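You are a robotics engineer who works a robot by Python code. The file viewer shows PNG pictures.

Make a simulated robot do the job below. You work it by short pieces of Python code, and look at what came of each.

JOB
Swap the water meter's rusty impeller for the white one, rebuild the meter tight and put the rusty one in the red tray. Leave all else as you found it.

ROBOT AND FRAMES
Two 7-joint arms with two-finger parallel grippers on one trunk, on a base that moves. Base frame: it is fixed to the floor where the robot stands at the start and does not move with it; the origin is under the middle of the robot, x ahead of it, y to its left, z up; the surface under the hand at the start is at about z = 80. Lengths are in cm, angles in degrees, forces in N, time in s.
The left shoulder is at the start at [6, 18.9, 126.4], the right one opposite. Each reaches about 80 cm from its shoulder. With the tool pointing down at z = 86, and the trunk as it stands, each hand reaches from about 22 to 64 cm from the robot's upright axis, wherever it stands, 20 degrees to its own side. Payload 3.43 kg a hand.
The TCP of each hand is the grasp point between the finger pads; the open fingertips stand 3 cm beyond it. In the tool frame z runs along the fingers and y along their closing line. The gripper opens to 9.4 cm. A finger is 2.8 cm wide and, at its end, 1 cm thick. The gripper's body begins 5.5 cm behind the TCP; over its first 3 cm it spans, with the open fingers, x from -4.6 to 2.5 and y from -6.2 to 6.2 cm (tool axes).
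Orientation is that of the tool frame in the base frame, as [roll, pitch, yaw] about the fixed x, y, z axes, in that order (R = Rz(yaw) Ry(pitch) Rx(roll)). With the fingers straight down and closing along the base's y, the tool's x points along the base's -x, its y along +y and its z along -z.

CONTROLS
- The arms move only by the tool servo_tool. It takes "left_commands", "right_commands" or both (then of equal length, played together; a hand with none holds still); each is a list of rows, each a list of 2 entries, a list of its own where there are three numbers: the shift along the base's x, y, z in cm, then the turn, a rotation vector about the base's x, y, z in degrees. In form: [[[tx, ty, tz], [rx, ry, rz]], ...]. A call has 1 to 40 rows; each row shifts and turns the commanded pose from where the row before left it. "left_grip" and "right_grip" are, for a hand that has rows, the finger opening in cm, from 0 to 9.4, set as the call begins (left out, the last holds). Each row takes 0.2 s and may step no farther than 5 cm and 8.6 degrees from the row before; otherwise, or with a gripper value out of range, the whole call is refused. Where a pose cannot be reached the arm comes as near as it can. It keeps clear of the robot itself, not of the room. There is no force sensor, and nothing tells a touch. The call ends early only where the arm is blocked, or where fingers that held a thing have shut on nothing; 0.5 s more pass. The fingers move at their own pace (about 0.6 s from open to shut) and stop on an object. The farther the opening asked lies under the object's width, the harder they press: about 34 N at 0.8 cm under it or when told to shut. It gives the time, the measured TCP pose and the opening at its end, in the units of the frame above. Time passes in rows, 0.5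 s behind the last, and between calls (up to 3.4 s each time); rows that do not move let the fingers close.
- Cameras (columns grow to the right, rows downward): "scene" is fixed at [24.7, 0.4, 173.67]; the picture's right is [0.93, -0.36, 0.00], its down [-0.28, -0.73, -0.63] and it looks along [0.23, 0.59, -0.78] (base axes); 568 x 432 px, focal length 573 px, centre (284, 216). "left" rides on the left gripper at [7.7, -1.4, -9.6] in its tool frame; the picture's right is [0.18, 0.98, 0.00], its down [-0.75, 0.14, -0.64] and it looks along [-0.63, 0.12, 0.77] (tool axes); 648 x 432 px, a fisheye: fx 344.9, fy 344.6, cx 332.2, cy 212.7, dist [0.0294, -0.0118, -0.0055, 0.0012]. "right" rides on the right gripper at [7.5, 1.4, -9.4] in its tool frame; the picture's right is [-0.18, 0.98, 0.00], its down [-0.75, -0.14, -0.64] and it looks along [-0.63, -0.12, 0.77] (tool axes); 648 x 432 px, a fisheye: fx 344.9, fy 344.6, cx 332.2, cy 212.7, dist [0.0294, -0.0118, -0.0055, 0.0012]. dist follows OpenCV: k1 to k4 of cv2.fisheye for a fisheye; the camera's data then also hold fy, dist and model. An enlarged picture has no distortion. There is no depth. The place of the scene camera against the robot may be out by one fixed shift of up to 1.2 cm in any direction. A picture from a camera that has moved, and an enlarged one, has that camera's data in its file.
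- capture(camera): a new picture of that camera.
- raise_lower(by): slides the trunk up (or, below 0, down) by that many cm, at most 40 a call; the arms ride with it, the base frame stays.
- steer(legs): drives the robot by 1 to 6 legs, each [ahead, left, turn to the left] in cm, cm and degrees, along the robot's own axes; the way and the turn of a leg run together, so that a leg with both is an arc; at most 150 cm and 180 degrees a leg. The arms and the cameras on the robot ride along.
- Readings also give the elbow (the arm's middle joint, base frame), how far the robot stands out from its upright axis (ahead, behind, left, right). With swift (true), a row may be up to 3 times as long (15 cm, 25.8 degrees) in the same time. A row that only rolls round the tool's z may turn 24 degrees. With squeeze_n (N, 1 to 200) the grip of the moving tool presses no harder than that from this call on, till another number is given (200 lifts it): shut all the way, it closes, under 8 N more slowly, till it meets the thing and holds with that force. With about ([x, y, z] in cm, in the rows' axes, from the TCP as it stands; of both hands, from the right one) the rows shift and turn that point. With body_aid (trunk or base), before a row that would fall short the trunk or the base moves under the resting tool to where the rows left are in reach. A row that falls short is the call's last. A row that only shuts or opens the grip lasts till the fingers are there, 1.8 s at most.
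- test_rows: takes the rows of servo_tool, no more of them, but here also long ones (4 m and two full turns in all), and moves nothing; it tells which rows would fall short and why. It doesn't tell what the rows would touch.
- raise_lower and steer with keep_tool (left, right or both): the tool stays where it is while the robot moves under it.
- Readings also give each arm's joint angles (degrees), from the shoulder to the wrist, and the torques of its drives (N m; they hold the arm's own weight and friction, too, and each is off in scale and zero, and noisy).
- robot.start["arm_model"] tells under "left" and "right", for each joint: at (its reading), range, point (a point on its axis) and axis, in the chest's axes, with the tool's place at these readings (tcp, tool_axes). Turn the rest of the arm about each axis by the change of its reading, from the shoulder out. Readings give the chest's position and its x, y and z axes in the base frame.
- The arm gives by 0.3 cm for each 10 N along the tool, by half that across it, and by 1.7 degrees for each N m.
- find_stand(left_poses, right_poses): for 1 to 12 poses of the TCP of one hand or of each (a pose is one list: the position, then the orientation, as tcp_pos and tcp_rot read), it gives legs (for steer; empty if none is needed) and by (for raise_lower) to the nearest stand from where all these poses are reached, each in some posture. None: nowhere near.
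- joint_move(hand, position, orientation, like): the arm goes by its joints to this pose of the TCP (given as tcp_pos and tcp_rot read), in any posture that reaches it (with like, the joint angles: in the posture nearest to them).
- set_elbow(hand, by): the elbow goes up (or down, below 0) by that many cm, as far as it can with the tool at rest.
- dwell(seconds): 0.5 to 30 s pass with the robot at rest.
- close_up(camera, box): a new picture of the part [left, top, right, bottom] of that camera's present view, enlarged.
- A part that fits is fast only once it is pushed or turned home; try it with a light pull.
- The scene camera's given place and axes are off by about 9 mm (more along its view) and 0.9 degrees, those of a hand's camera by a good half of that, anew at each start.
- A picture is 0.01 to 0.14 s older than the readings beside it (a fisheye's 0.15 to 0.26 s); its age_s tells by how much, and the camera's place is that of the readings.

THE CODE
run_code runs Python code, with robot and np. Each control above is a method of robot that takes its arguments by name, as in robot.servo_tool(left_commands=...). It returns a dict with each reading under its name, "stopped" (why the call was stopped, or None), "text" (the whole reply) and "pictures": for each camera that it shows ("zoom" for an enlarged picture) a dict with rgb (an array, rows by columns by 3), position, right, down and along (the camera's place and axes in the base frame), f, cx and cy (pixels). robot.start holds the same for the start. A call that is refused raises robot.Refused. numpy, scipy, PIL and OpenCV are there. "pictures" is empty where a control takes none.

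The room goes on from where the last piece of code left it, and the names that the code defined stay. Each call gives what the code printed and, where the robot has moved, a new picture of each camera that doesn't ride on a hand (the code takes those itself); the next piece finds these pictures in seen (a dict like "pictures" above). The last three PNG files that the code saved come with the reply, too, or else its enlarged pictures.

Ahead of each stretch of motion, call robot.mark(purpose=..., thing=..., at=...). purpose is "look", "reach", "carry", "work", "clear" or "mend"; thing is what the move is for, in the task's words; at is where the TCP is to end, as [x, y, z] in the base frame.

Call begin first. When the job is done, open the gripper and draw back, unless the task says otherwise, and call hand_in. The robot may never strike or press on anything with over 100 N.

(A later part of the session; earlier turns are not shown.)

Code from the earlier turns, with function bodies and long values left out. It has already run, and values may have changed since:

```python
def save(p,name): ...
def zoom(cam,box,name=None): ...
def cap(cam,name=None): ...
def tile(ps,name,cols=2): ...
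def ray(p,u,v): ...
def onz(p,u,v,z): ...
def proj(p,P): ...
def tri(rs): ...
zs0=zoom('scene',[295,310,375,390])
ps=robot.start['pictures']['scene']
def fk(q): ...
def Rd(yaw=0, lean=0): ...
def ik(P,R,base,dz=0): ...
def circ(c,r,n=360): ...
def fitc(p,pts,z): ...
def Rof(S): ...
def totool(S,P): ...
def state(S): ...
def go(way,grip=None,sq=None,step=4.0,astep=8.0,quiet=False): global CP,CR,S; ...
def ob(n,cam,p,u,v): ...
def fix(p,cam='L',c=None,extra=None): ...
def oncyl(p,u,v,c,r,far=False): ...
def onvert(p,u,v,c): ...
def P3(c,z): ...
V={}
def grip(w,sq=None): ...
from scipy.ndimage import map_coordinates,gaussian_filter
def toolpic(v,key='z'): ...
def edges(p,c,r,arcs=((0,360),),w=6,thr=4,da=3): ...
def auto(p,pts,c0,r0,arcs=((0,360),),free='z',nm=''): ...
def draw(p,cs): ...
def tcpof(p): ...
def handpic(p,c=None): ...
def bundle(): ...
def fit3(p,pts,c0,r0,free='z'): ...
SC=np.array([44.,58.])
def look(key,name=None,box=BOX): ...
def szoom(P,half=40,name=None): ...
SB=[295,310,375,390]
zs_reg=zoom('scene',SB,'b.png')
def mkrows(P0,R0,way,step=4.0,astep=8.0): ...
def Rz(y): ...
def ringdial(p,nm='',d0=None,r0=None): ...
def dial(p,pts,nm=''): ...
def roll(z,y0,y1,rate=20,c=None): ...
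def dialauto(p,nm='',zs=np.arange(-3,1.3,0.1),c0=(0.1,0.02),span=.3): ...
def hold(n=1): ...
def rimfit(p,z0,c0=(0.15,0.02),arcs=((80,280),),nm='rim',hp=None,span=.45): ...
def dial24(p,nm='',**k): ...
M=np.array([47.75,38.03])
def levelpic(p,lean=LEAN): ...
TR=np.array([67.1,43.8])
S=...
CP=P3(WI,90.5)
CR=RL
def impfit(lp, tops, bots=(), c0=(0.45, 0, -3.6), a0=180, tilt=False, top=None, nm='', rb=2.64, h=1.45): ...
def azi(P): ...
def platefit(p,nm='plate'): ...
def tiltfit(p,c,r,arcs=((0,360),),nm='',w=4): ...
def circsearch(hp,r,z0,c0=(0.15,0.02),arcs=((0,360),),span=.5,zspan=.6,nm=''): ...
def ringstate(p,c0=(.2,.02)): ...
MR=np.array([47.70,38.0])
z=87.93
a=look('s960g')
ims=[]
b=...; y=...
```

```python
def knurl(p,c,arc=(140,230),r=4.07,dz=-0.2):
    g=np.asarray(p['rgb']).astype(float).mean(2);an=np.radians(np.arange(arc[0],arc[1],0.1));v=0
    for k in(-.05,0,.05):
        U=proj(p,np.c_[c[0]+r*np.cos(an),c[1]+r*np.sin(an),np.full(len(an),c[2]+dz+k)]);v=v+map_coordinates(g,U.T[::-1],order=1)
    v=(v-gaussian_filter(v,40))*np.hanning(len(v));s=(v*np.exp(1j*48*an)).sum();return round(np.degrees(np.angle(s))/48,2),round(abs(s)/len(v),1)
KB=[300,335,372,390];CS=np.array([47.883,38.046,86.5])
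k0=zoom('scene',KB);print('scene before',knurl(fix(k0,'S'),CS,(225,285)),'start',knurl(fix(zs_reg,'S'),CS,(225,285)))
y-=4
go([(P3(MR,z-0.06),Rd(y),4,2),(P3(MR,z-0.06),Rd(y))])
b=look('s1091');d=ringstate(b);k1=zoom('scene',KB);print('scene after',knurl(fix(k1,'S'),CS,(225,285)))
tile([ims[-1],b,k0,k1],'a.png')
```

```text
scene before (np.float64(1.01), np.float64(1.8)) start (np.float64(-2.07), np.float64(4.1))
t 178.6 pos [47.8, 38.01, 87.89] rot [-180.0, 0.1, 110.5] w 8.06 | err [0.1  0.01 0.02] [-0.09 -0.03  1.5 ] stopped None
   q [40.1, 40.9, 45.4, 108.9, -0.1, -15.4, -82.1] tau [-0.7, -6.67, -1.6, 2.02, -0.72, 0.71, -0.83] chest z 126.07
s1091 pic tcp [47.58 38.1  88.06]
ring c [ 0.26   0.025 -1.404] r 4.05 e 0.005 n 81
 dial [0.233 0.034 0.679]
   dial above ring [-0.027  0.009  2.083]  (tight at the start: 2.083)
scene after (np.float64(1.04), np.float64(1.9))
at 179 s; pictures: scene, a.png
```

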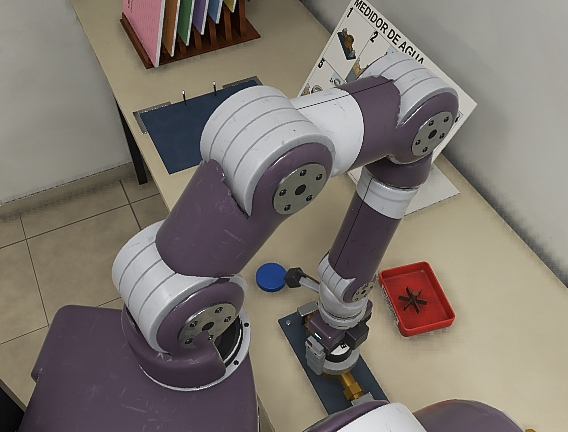

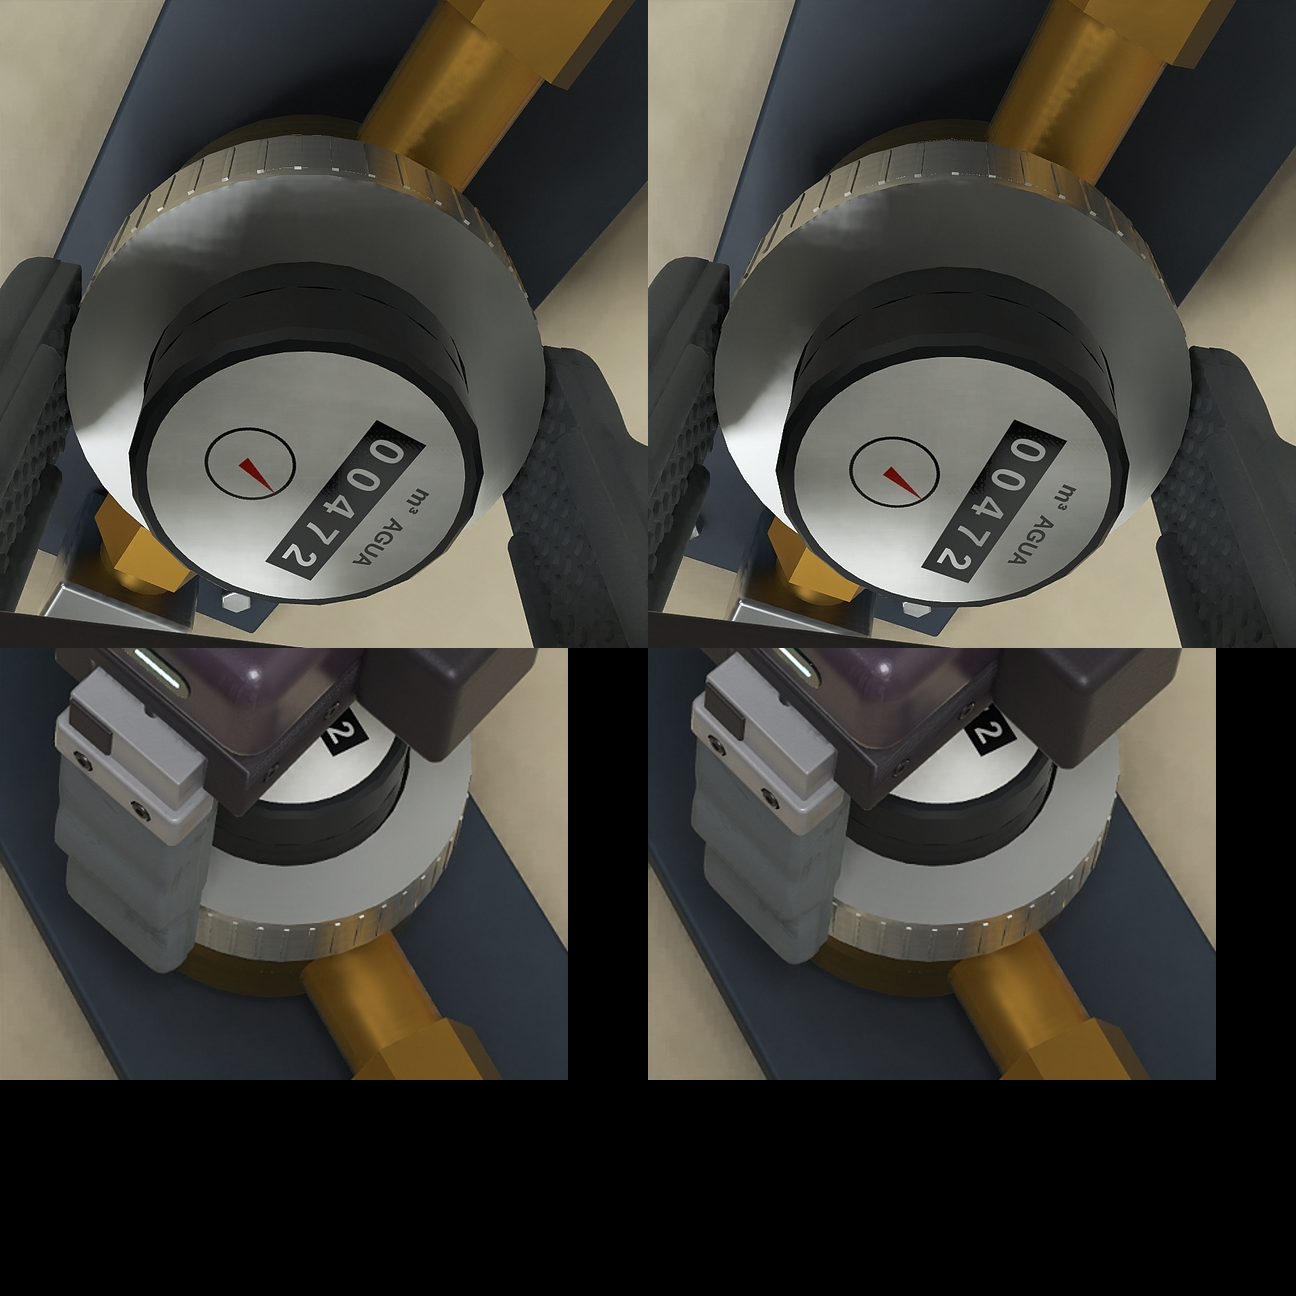

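```python
robot.mark(purpose='clear',thing='meter ring',at=[MR[0],MR[1],93])
go([(P3(MR,87.93),Rd(y+1.3))],grip=9.4,quiet=True)
G=SC+[0.03,0.0]
robot.mark(purpose='reach',thing='blue cap',at=[G[0],G[1],83.15])
way=[(P3(MR,90.2),Rd(y+3),2.4),(P3(MR,93),Rd(-60),3),(P3((46.8,43),94),Rd(-44)),(P3((45,53),91.5),Rd(-20)),(P3((44.2,57.2),88),Rd(-4),2.9),(P3(G,86.2),Rd(0),1),(P3(G,83.5),Rd(0),0.7),(P3(G,83.2),Rd(0),0.3),(P3(G,83.2),Rd(0))]
t=robot.test_rows(left_commands=mkrows(CP,CR,way))['text'];print(t);assert 'every' in t
go(way)
a=look('cap2_pre');zs_t=zoom('scene',SB);tile([a,a,zs_reg,zs_t],'a.png')
def capfit(p,z0=-1.6,nm='cap',span=.5,zspan=.7): return circsearch(handpic(p),2.95,z0,arcs=((-78,78),),nm=nm,span=span,zspan=zspan)
c=capfit(a,-1.9)
print('reference');c0_=capfit(V['cap_grip']['z'],-1.3);r0_=circsearch(handpic(V['cap_grip']['z']),4.05,-3.5,arcs=((100,260),),nm='ring');print(c0_-r0_)
c0_=capfit(V['cap_pre']['z'],-1.6);r0_=circsearch(handpic(V['cap_pre']['z']),4.05,-3.8,arcs=((70,290),),nm='ring');print(c0_-r0_)
```

```text
every row is in reach
t 182.9 pos [43.91, 57.99, 83.15] rot [179.7, -0.2, -179.9] w 9.39 | err [-0.12 -0.01 -0.05] [0.3 0.2 0.1] stopped None
   q [80.6, 57.6, 32.0, 94.3, 3.7, -4.2, -56.8] tau [0.8, -9.63, -2.94, -0.76, 0.19, 0.06, 0.08] chest z 125.88
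cap2_pre pic tcp [43.94 58.12 83.41]
cap c [ 0.16   0.063 -2.231] r 2.95 e 0.003 n 52
reference
cap c [ 0.198  0.013 -1.188] r 2.95 e 0.003 n 51
ring c [ 0.087  0.118 -3.509] r 4.05 e 0.002 n 49
[ 0.11121063 -0.10468894  2.32071683]
cap c [ 0.139  0.107 -1.488] r 2.95 e 0.001 n 52
ring c [ 0.145  0.103 -3.812] r 4.05 e 0.004 n 68
[-0.0055256   0.00417587  2.32411753]
at 183 s; pictures: scene, a.png
```

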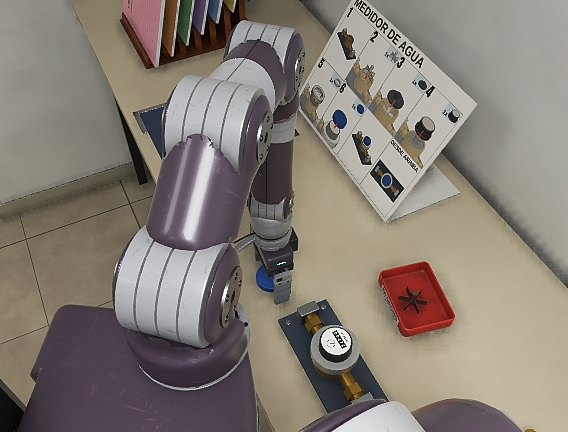

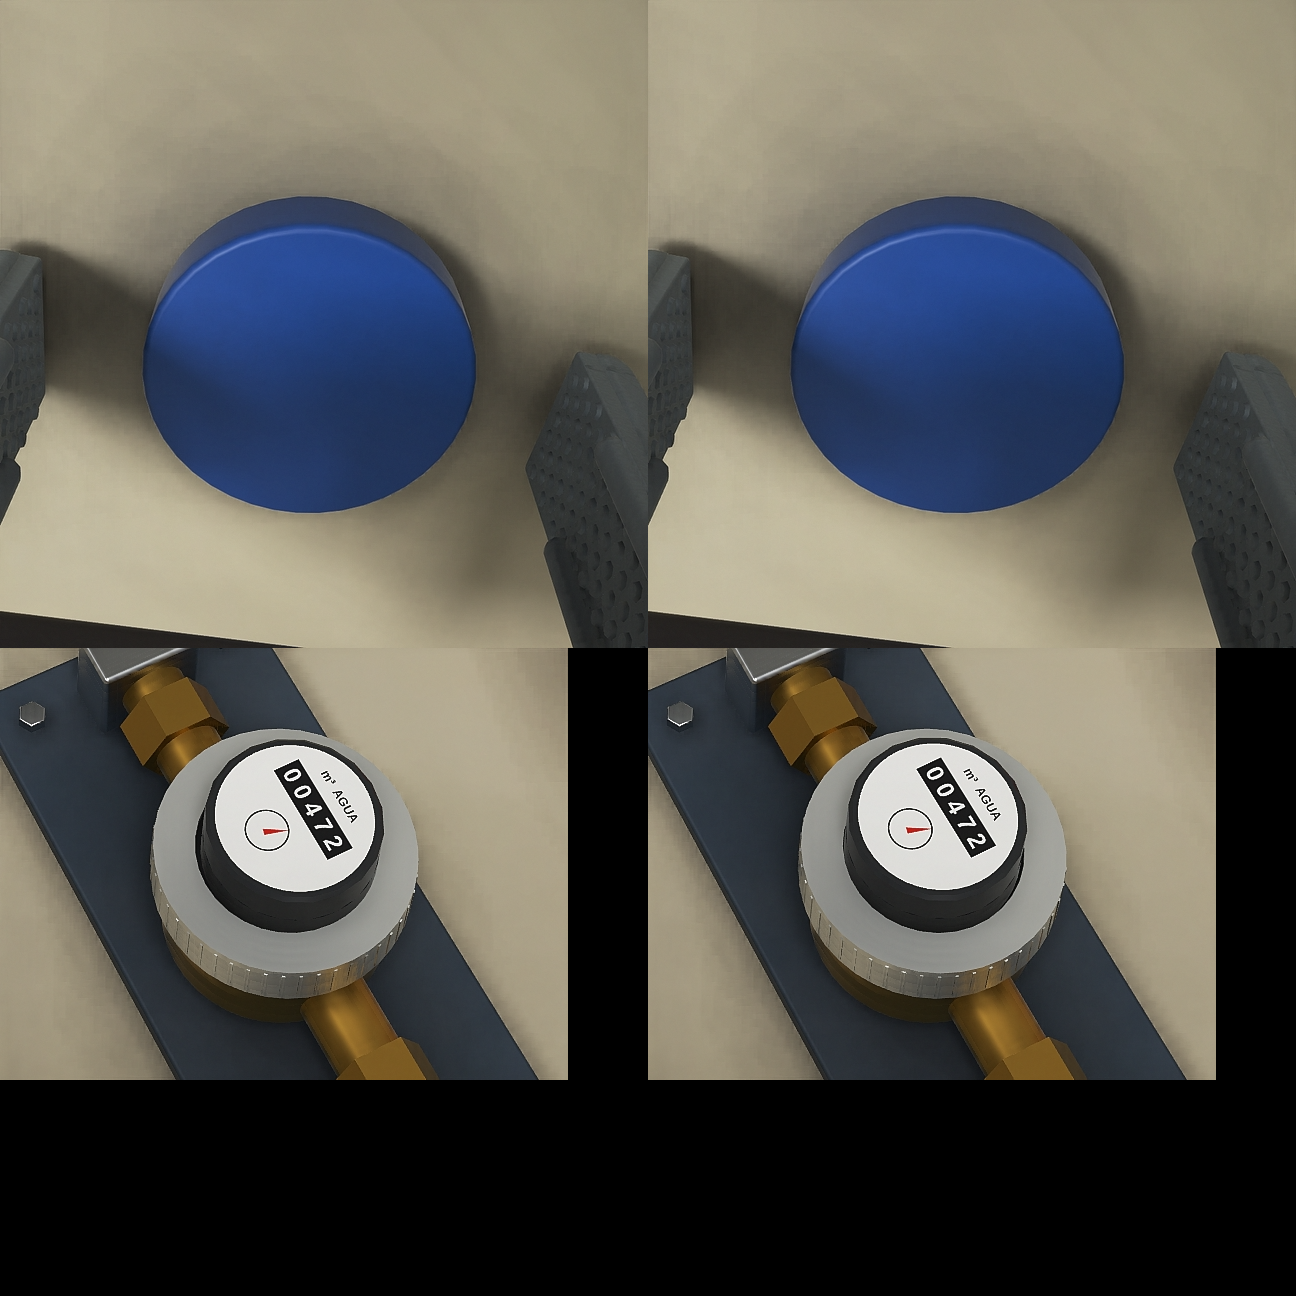

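```python
G=G+[0,0.03]
go([(P3(G,83.12),Rd(0))]*5,grip=0,sq=34)
a=look('cap2_grip');c=capfit(a,-1.9)
G2=np.array([47.73,38.03])
robot.mark(purpose='carry',thing='blue cap',at=[G2[0],G2[1],90.7])
zo=88.62+0.5+1.35-c[2]
way=[(P3(G,84.8),Rd(0),0.9),(P3((44.2,57.2),89.5),Rd(0),2.5),(P3((45,53),93.3),Rd(0),3),(P3((46.9,42.5),94.2),Rd(0),3.7),(P3((47.55,38.9),93.7),Rd(0),1.4),(P3(G2,zo+0.6),Rd(0),0.5),(P3(G2,zo),Rd(0),0.2),(P3(G2,zo),Rd(0)),(P3(G2,zo),Rd(0))]
go(way)
b=look('cap2_over');c=capfit(b,-1.9);r_=circsearch(handpic(b),4.05,86.5-zo,arcs=((95,265),),nm='ring');print(r_-c+[0,0,2.322]);tile([a,b],'a.png')
```

```text
t 184.5 pos [43.87, 58.08, 83.27] rot [179.9, -0.1, -179.9] w 5.85 | err [-0.16  0.05  0.15] [0.1 0.1 0.1] stopped None
   q [80.9, 57.4, 32.6, 93.7, 0.6, -3.8, -54.0] tau [1.13, -9.11, -3.12, -0.94, 0.21, 0.1, 0.06] chest z 125.88
cap2_grip pic tcp [43.77 58.03 83.28]
cap c [ 0.265  0.015 -1.888] r 2.95 e 0.003 n 50
t 188.6 pos [47.76, 38.0, 92.56] rot [179.9, -0.2, -179.9] w 5.85 | err [ 0.03 -0.03  0.2 ] [0.1 0.2 0.1] stopped None
   q [39.9, 32.2, 42.6, 116.5, 0.7, -11.3, -13.1] tau [1.31, -7.17, -3.11, 0.17, 0.2, 0.1, 0.04] chest z 125.91
cap2_over pic tcp [47.75 38.05 92.57]
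cap c [ 0.236  0.015 -1.849] r 2.95 e 0.003 n 50
ring c [ 0.208  0.035 -5.891] r 4.05 e 0.005 n 53
[-0.02811723  0.01999958 -1.71919452]
at 189 s; pictures: scene, a.png
```

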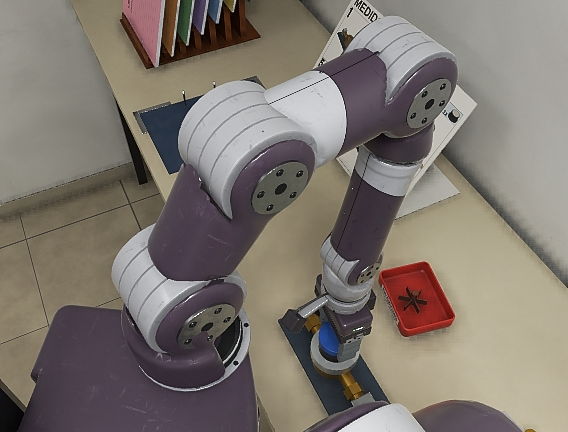

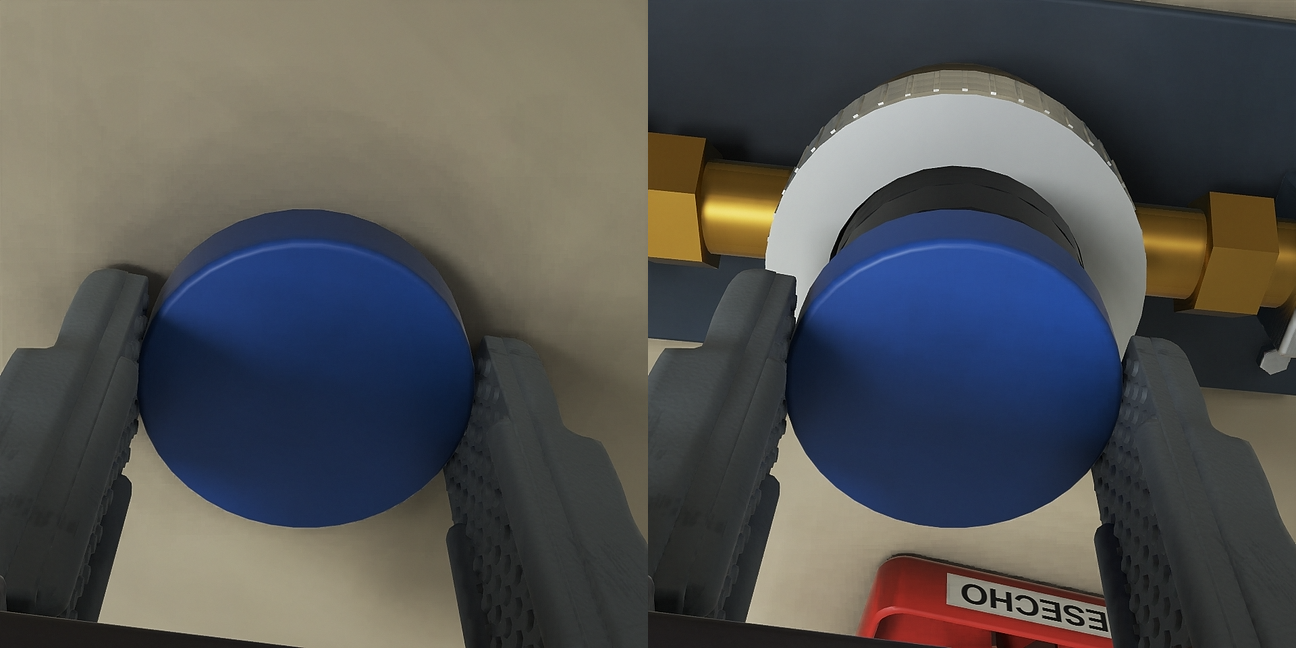

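```python
G=G2+[-0.03,0.03];zs_=zo-1.72
robot.mark(purpose='work',thing='blue cap',at=[G[0],G[1],zs_])
go([(P3(G,zo-0.2),Rd(0)),(P3(G,zs_-0.5),Rd(0),0.23),(P3(G,zs_-0.5),Rd(0)),(P3(G,zs_-0.5),Rd(0))])
def capstate(key):
    b=look(key);c=capfit(b,-1.8,span=.3,zspan=.5);r_=circsearch(handpic(b),4.05,c[2]-2.5,arcs=((100,260),),nm='ring',span=.3);print('cap-ring',(c-r_).round(3),'(start 2.322)');return b,c-r_
b,d=capstate('cap2_press');tile([b,zoom('scene',SB)],'a.png')
```

```text
t 191.1 pos [47.65, 37.98, 90.72] rot [179.8, 0.0, -179.9] w 5.85 | err [-0.05 -0.08  0.58] [0.2 0.  0.1] stopped None
   q [40.0, 35.6, 43.8, 113.6, 0.8, -13.2, -13.3] tau [1.06, -4.51, -0.73, 0.83, 0.19, 0.31, 0.07] chest z 125.98
cap2_press pic tcp [47.5  37.99 90.84]
cap c [ 0.223  0.014 -1.84 ] r 2.95 e 0.002 n 50
ring c [ 2.83e-01 -1.00e-03 -4.15e+00] r 4.05 e 0.003 n 48
cap-ring [-0.06   0.015  2.309] (start 2.322)
at 191 s; pictures: scene, a.png
```

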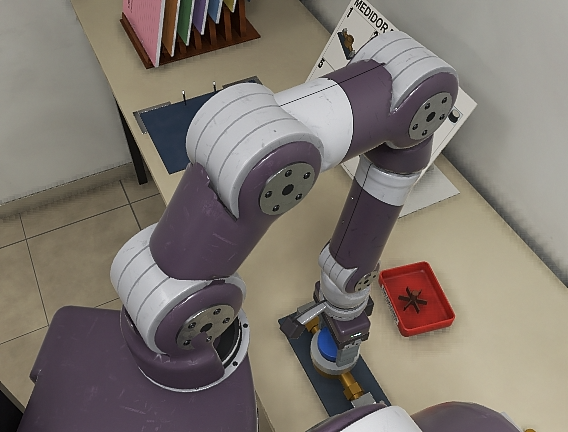

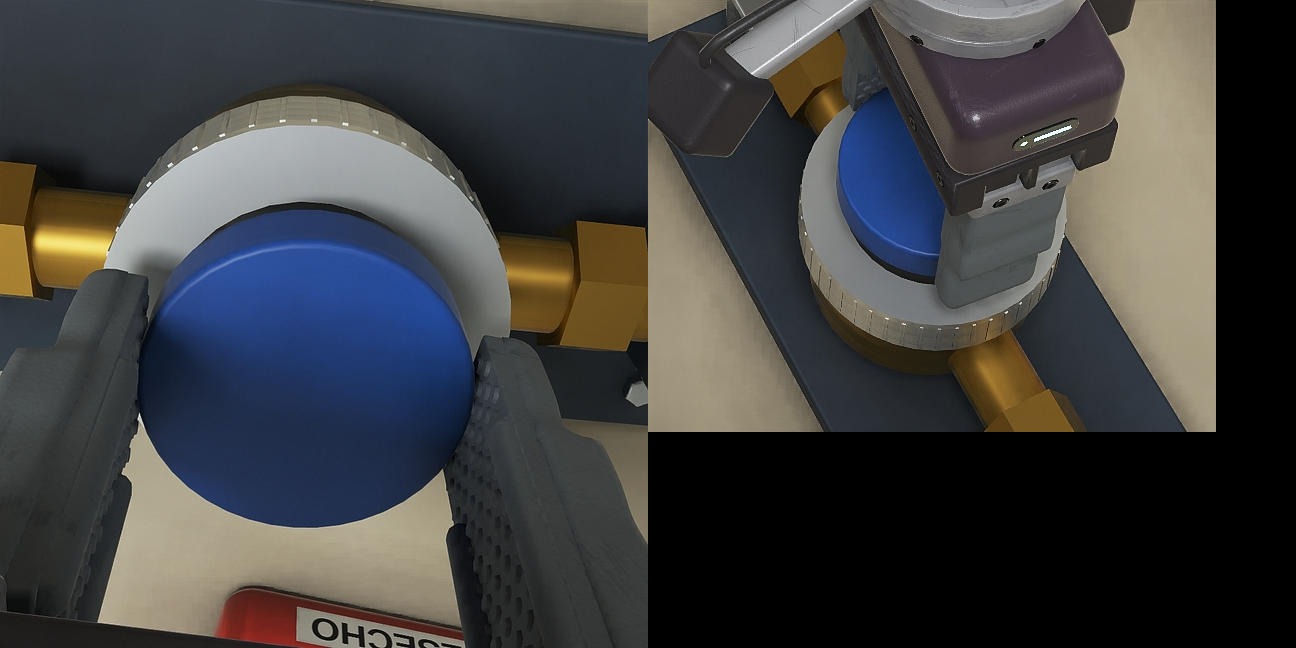

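```python
go([(P3(G,zs_),Rd(0),0.25),(P3(G,zs_+0.12),Rd(0)),(P3(G,zs_+0.12),Rd(0)),(P3(G,zs_+0.12),Rd(0))])
b,d=capstate('cap2_pull');tile([b,zoom('scene',SB)],'a.png')
```

```text
t 192.2 pos [47.64, 38.14, 90.74] rot [179.8, -0.1, -179.9] w 5.85 | err [-0.06  0.08 -0.02] [0.2 0.1 0.1] stopped None
   q [40.1, 35.4, 43.8, 113.8, 0.8, -13.1, -13.4] tau [1.04, -6.91, -2.97, -0.09, 0.34, 0.12, 0.03] chest z 125.96
cap2_pull pic tcp [47.63 38.06 90.87]
cap c [ 0.221  0.013 -1.838] r 2.95 e 0.002 n 50
ring c [ 0.237 -0.07  -4.18 ] r 4.05 e 0.002 n 50
cap-ring [-0.016  0.083  2.343] (start 2.322)
at 192 s; pictures: scene, a.png
```

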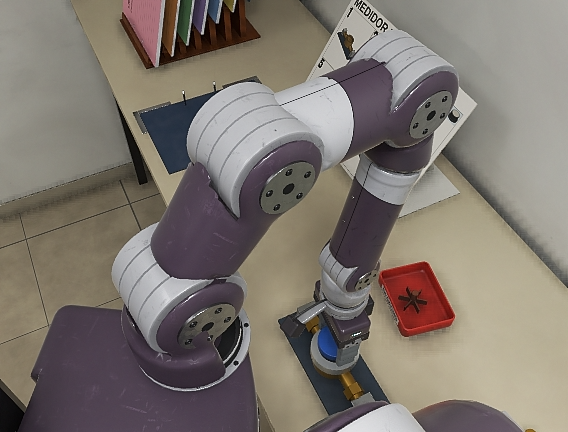

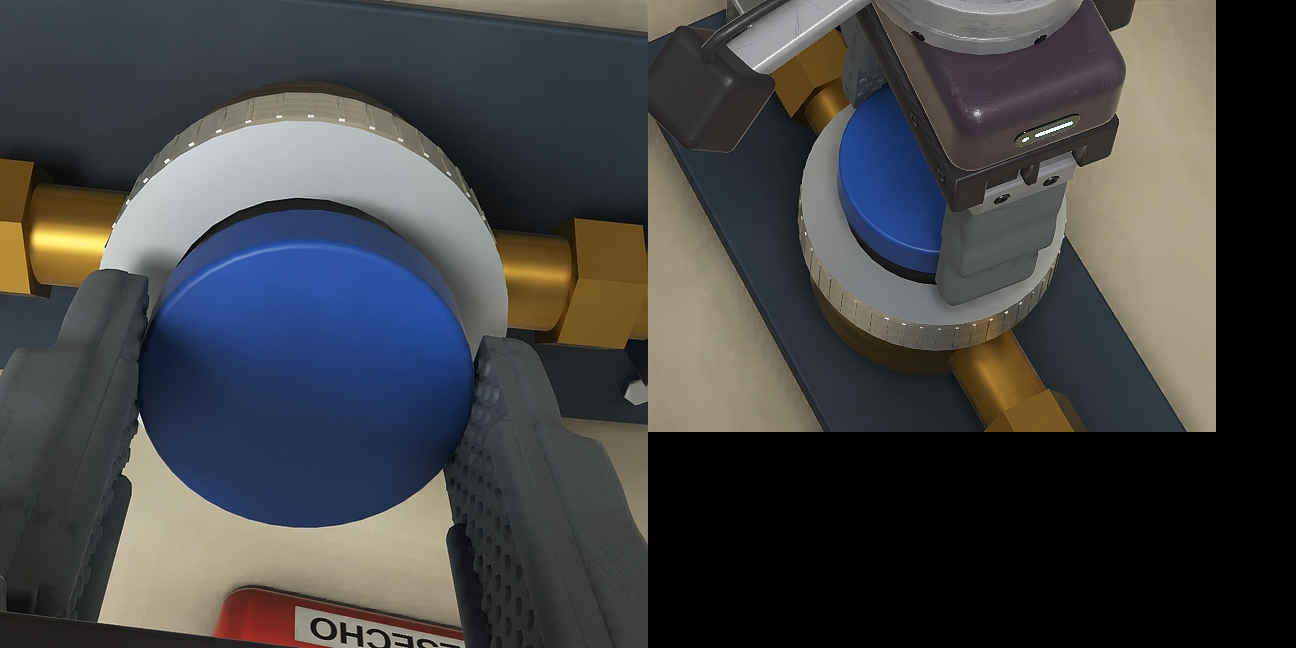

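```python
go([(P3(G,zs_+0.27),Rd(0))]*3)
b,d=capstate('cap2_pull2');tile([b,zoom('scene',SB)],'a.png')
```

```text
t 192.9 pos [47.64, 38.13, 90.75] rot [179.8, -0.1, -179.9] w 5.85 | err [-0.06  0.07 -0.16] [0.2 0.1 0.1] stopped None
   q [40.0, 35.4, 43.8, 113.9, 0.9, -13.1, -13.5] tau [1.32, -7.7, -3.22, 0.25, 0.18, 0.15, 0.1] chest z 125.96
cap2_pull2 pic tcp [47.62 38.07 90.88]
cap c [ 0.224  0.014 -1.841] r 2.95 e 0.003 n 50
ring c [ 0.239 -0.069 -4.187] r 4.05 e 0.003 n 49
cap-ring [-0.015  0.083  2.346] (start 2.322)
at 193 s; pictures: scene, a.png
```

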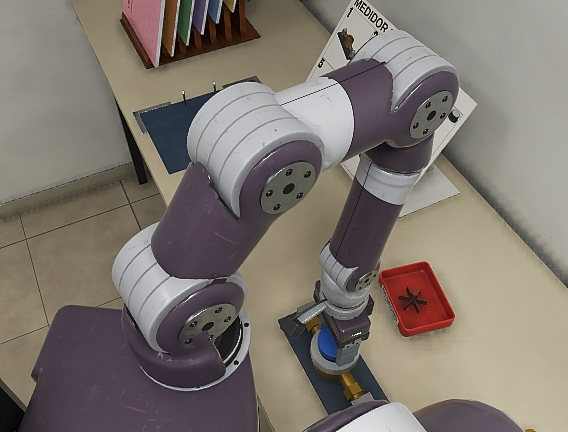

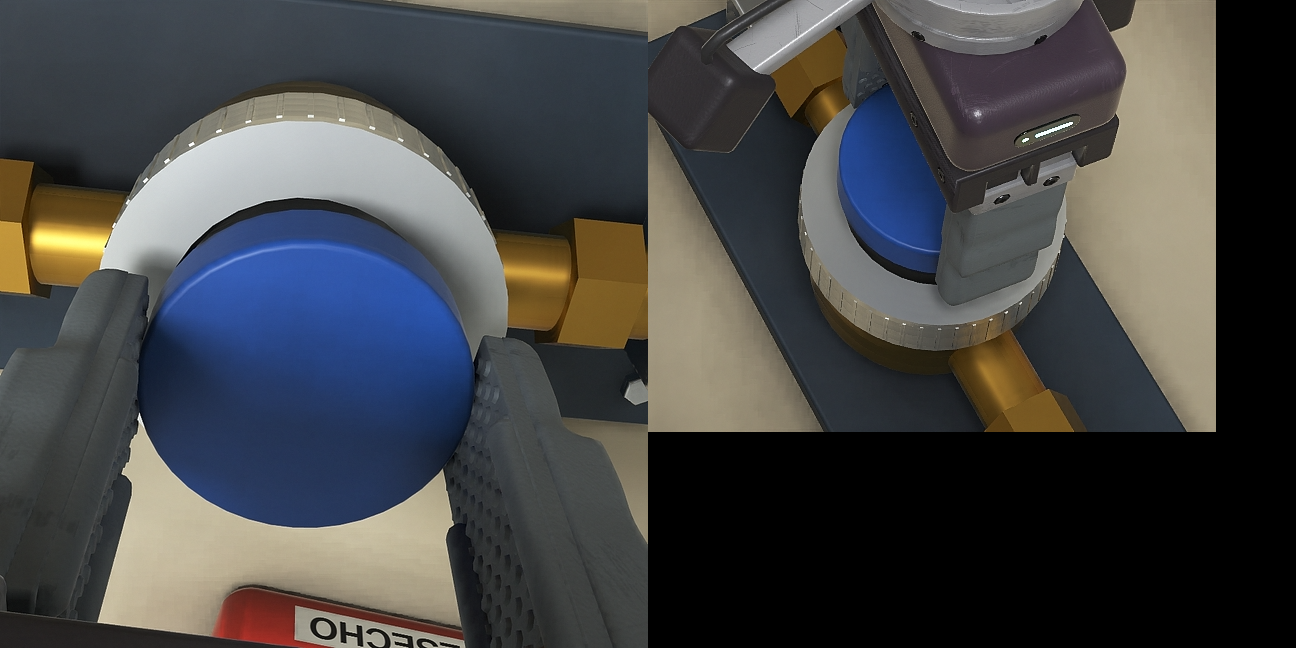

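```python
robot.mark(purpose='clear',thing='blue cap',at=[47,42,103])
G=G+[0,-0.05]
go([(P3(G,zs_),Rd(0))],quiet=True)
grip(9.4)
go([(P3(G,94),Rd(0),1.8),(P3((47.5,39.5),99.5),Rd(0),3),(P3((47,42),102.7),Rd(0),2.1),(P3((47,42),103),Rd(0))])
e=look('end');zs_e=zoom('scene',SB);tile([e,V['end']['full'],zs0,zs_e],'a.png')
for p in(zs0,zs_e): auto(fix(p,'S'),[(291,77),(192,168),(390,168),(222,103),(360,103)],P3(M,88.85),2.95,((-20,140),),free='r',nm='cap scene')
pe=cap('scene');pr_e=cap('right');tile([ps,pe,szoom(P3(TR,81)),pr_e],'b.png')
```

```text
t 194.2 pos [47.66, 38.09, 90.73] rot [179.9, -0.2, -179.9] w 9.41 | err [-0.04  0.08  0.09] [0.1 0.2 0.1] stopped None
   q [40.0, 35.5, 43.7, 113.7, 0.5, -12.9, -13.1] tau [1.14, -6.88, -2.6, -0.37, 0.2, 0.14, 0.06] chest z 125.97
t 196.1 pos [46.84, 41.93, 103.2] rot [179.9, -0.2, -179.9] w 9.41 | err [-0.16 -0.07  0.2 ] [0.1 0.2 0.1] stopped None
   q [49.8, 11.5, 34.5, 128.3, -1.1, 5.7, -21.3] tau [0.84, -4.8, -3.63, -2.35, 0.1, 0.19, 0.08] chest z 126.11
end pic tcp [ 46.89  41.91 103.28]
cap scene c [47.872 37.997 88.85 ] r 2.976 e 0.002 n 53
cap scene c [47.843 38.011 88.85 ] r 2.975 e 0.002 n 53
at 196 s; pictures: scene, a.png, b.png
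```

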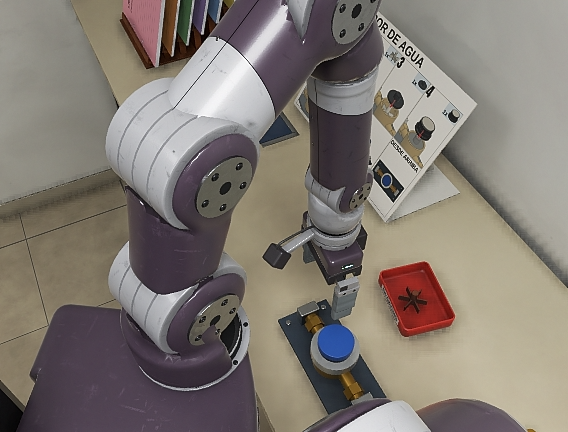

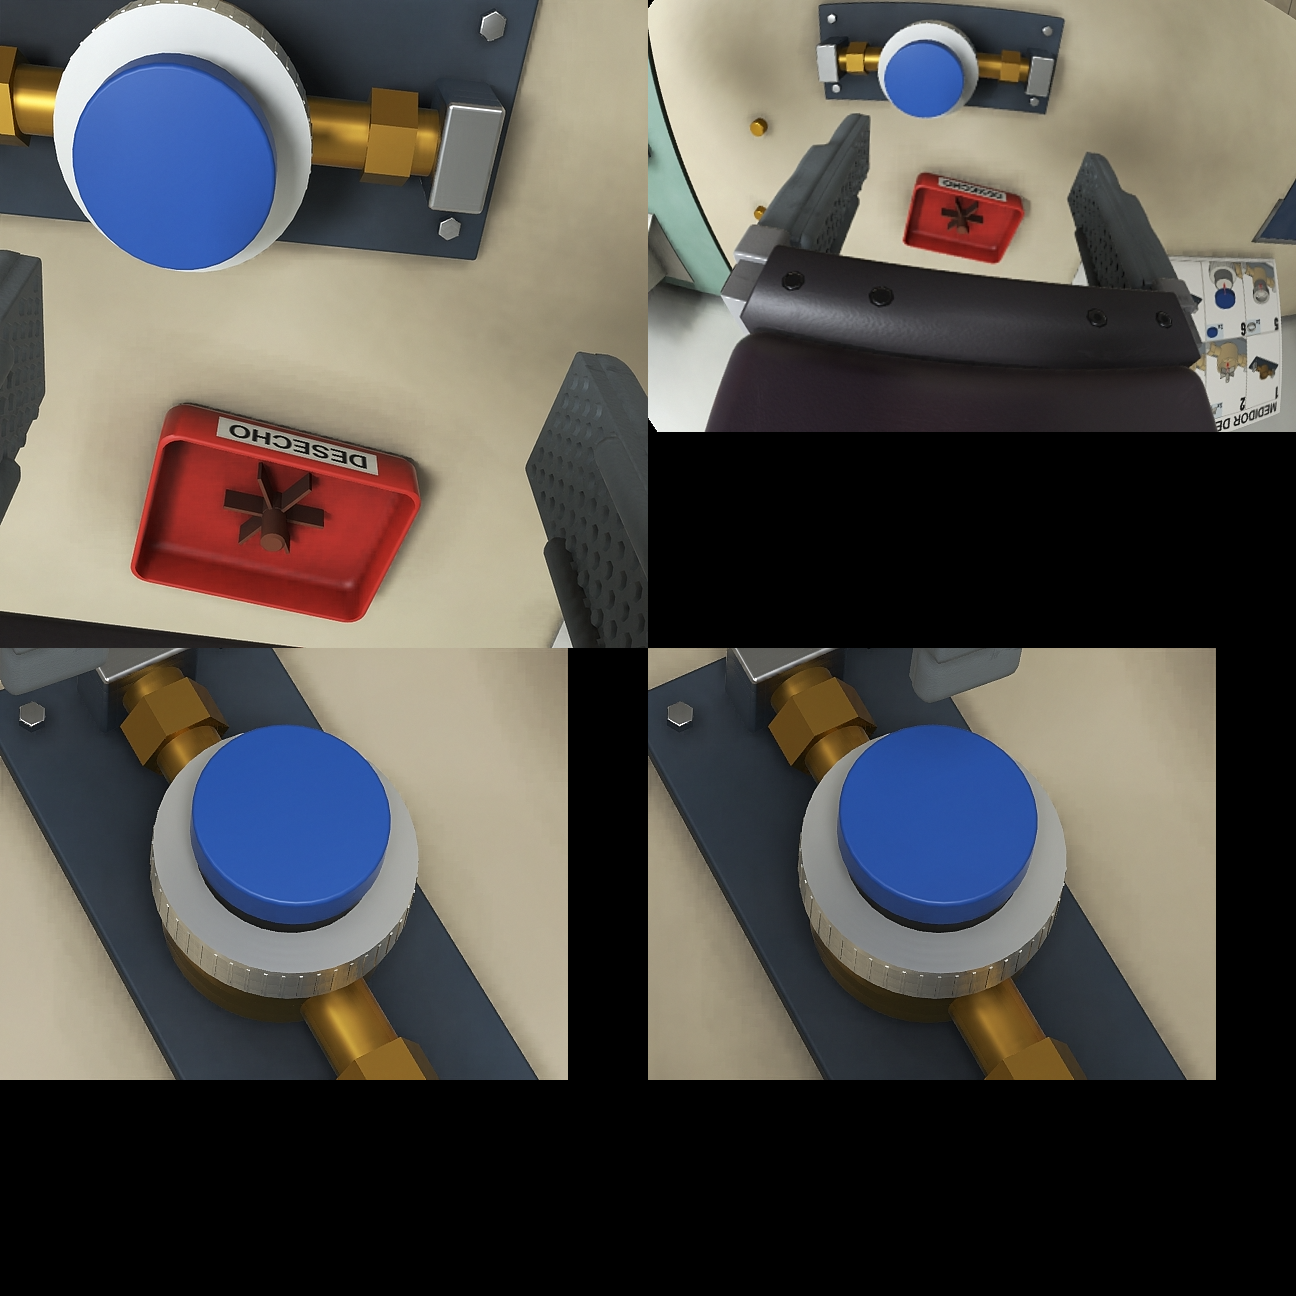

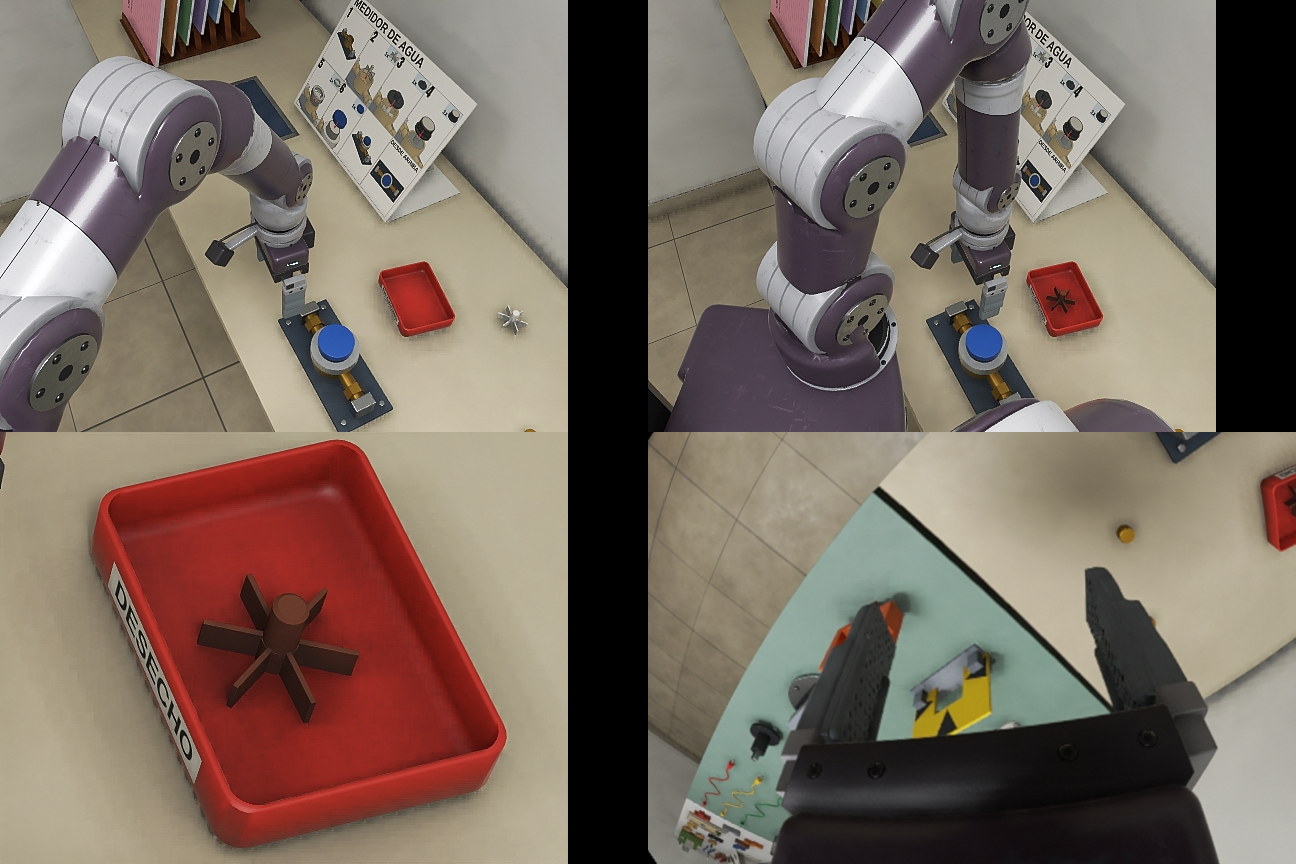

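Request:
hand_in()

```text
Handed in.
```

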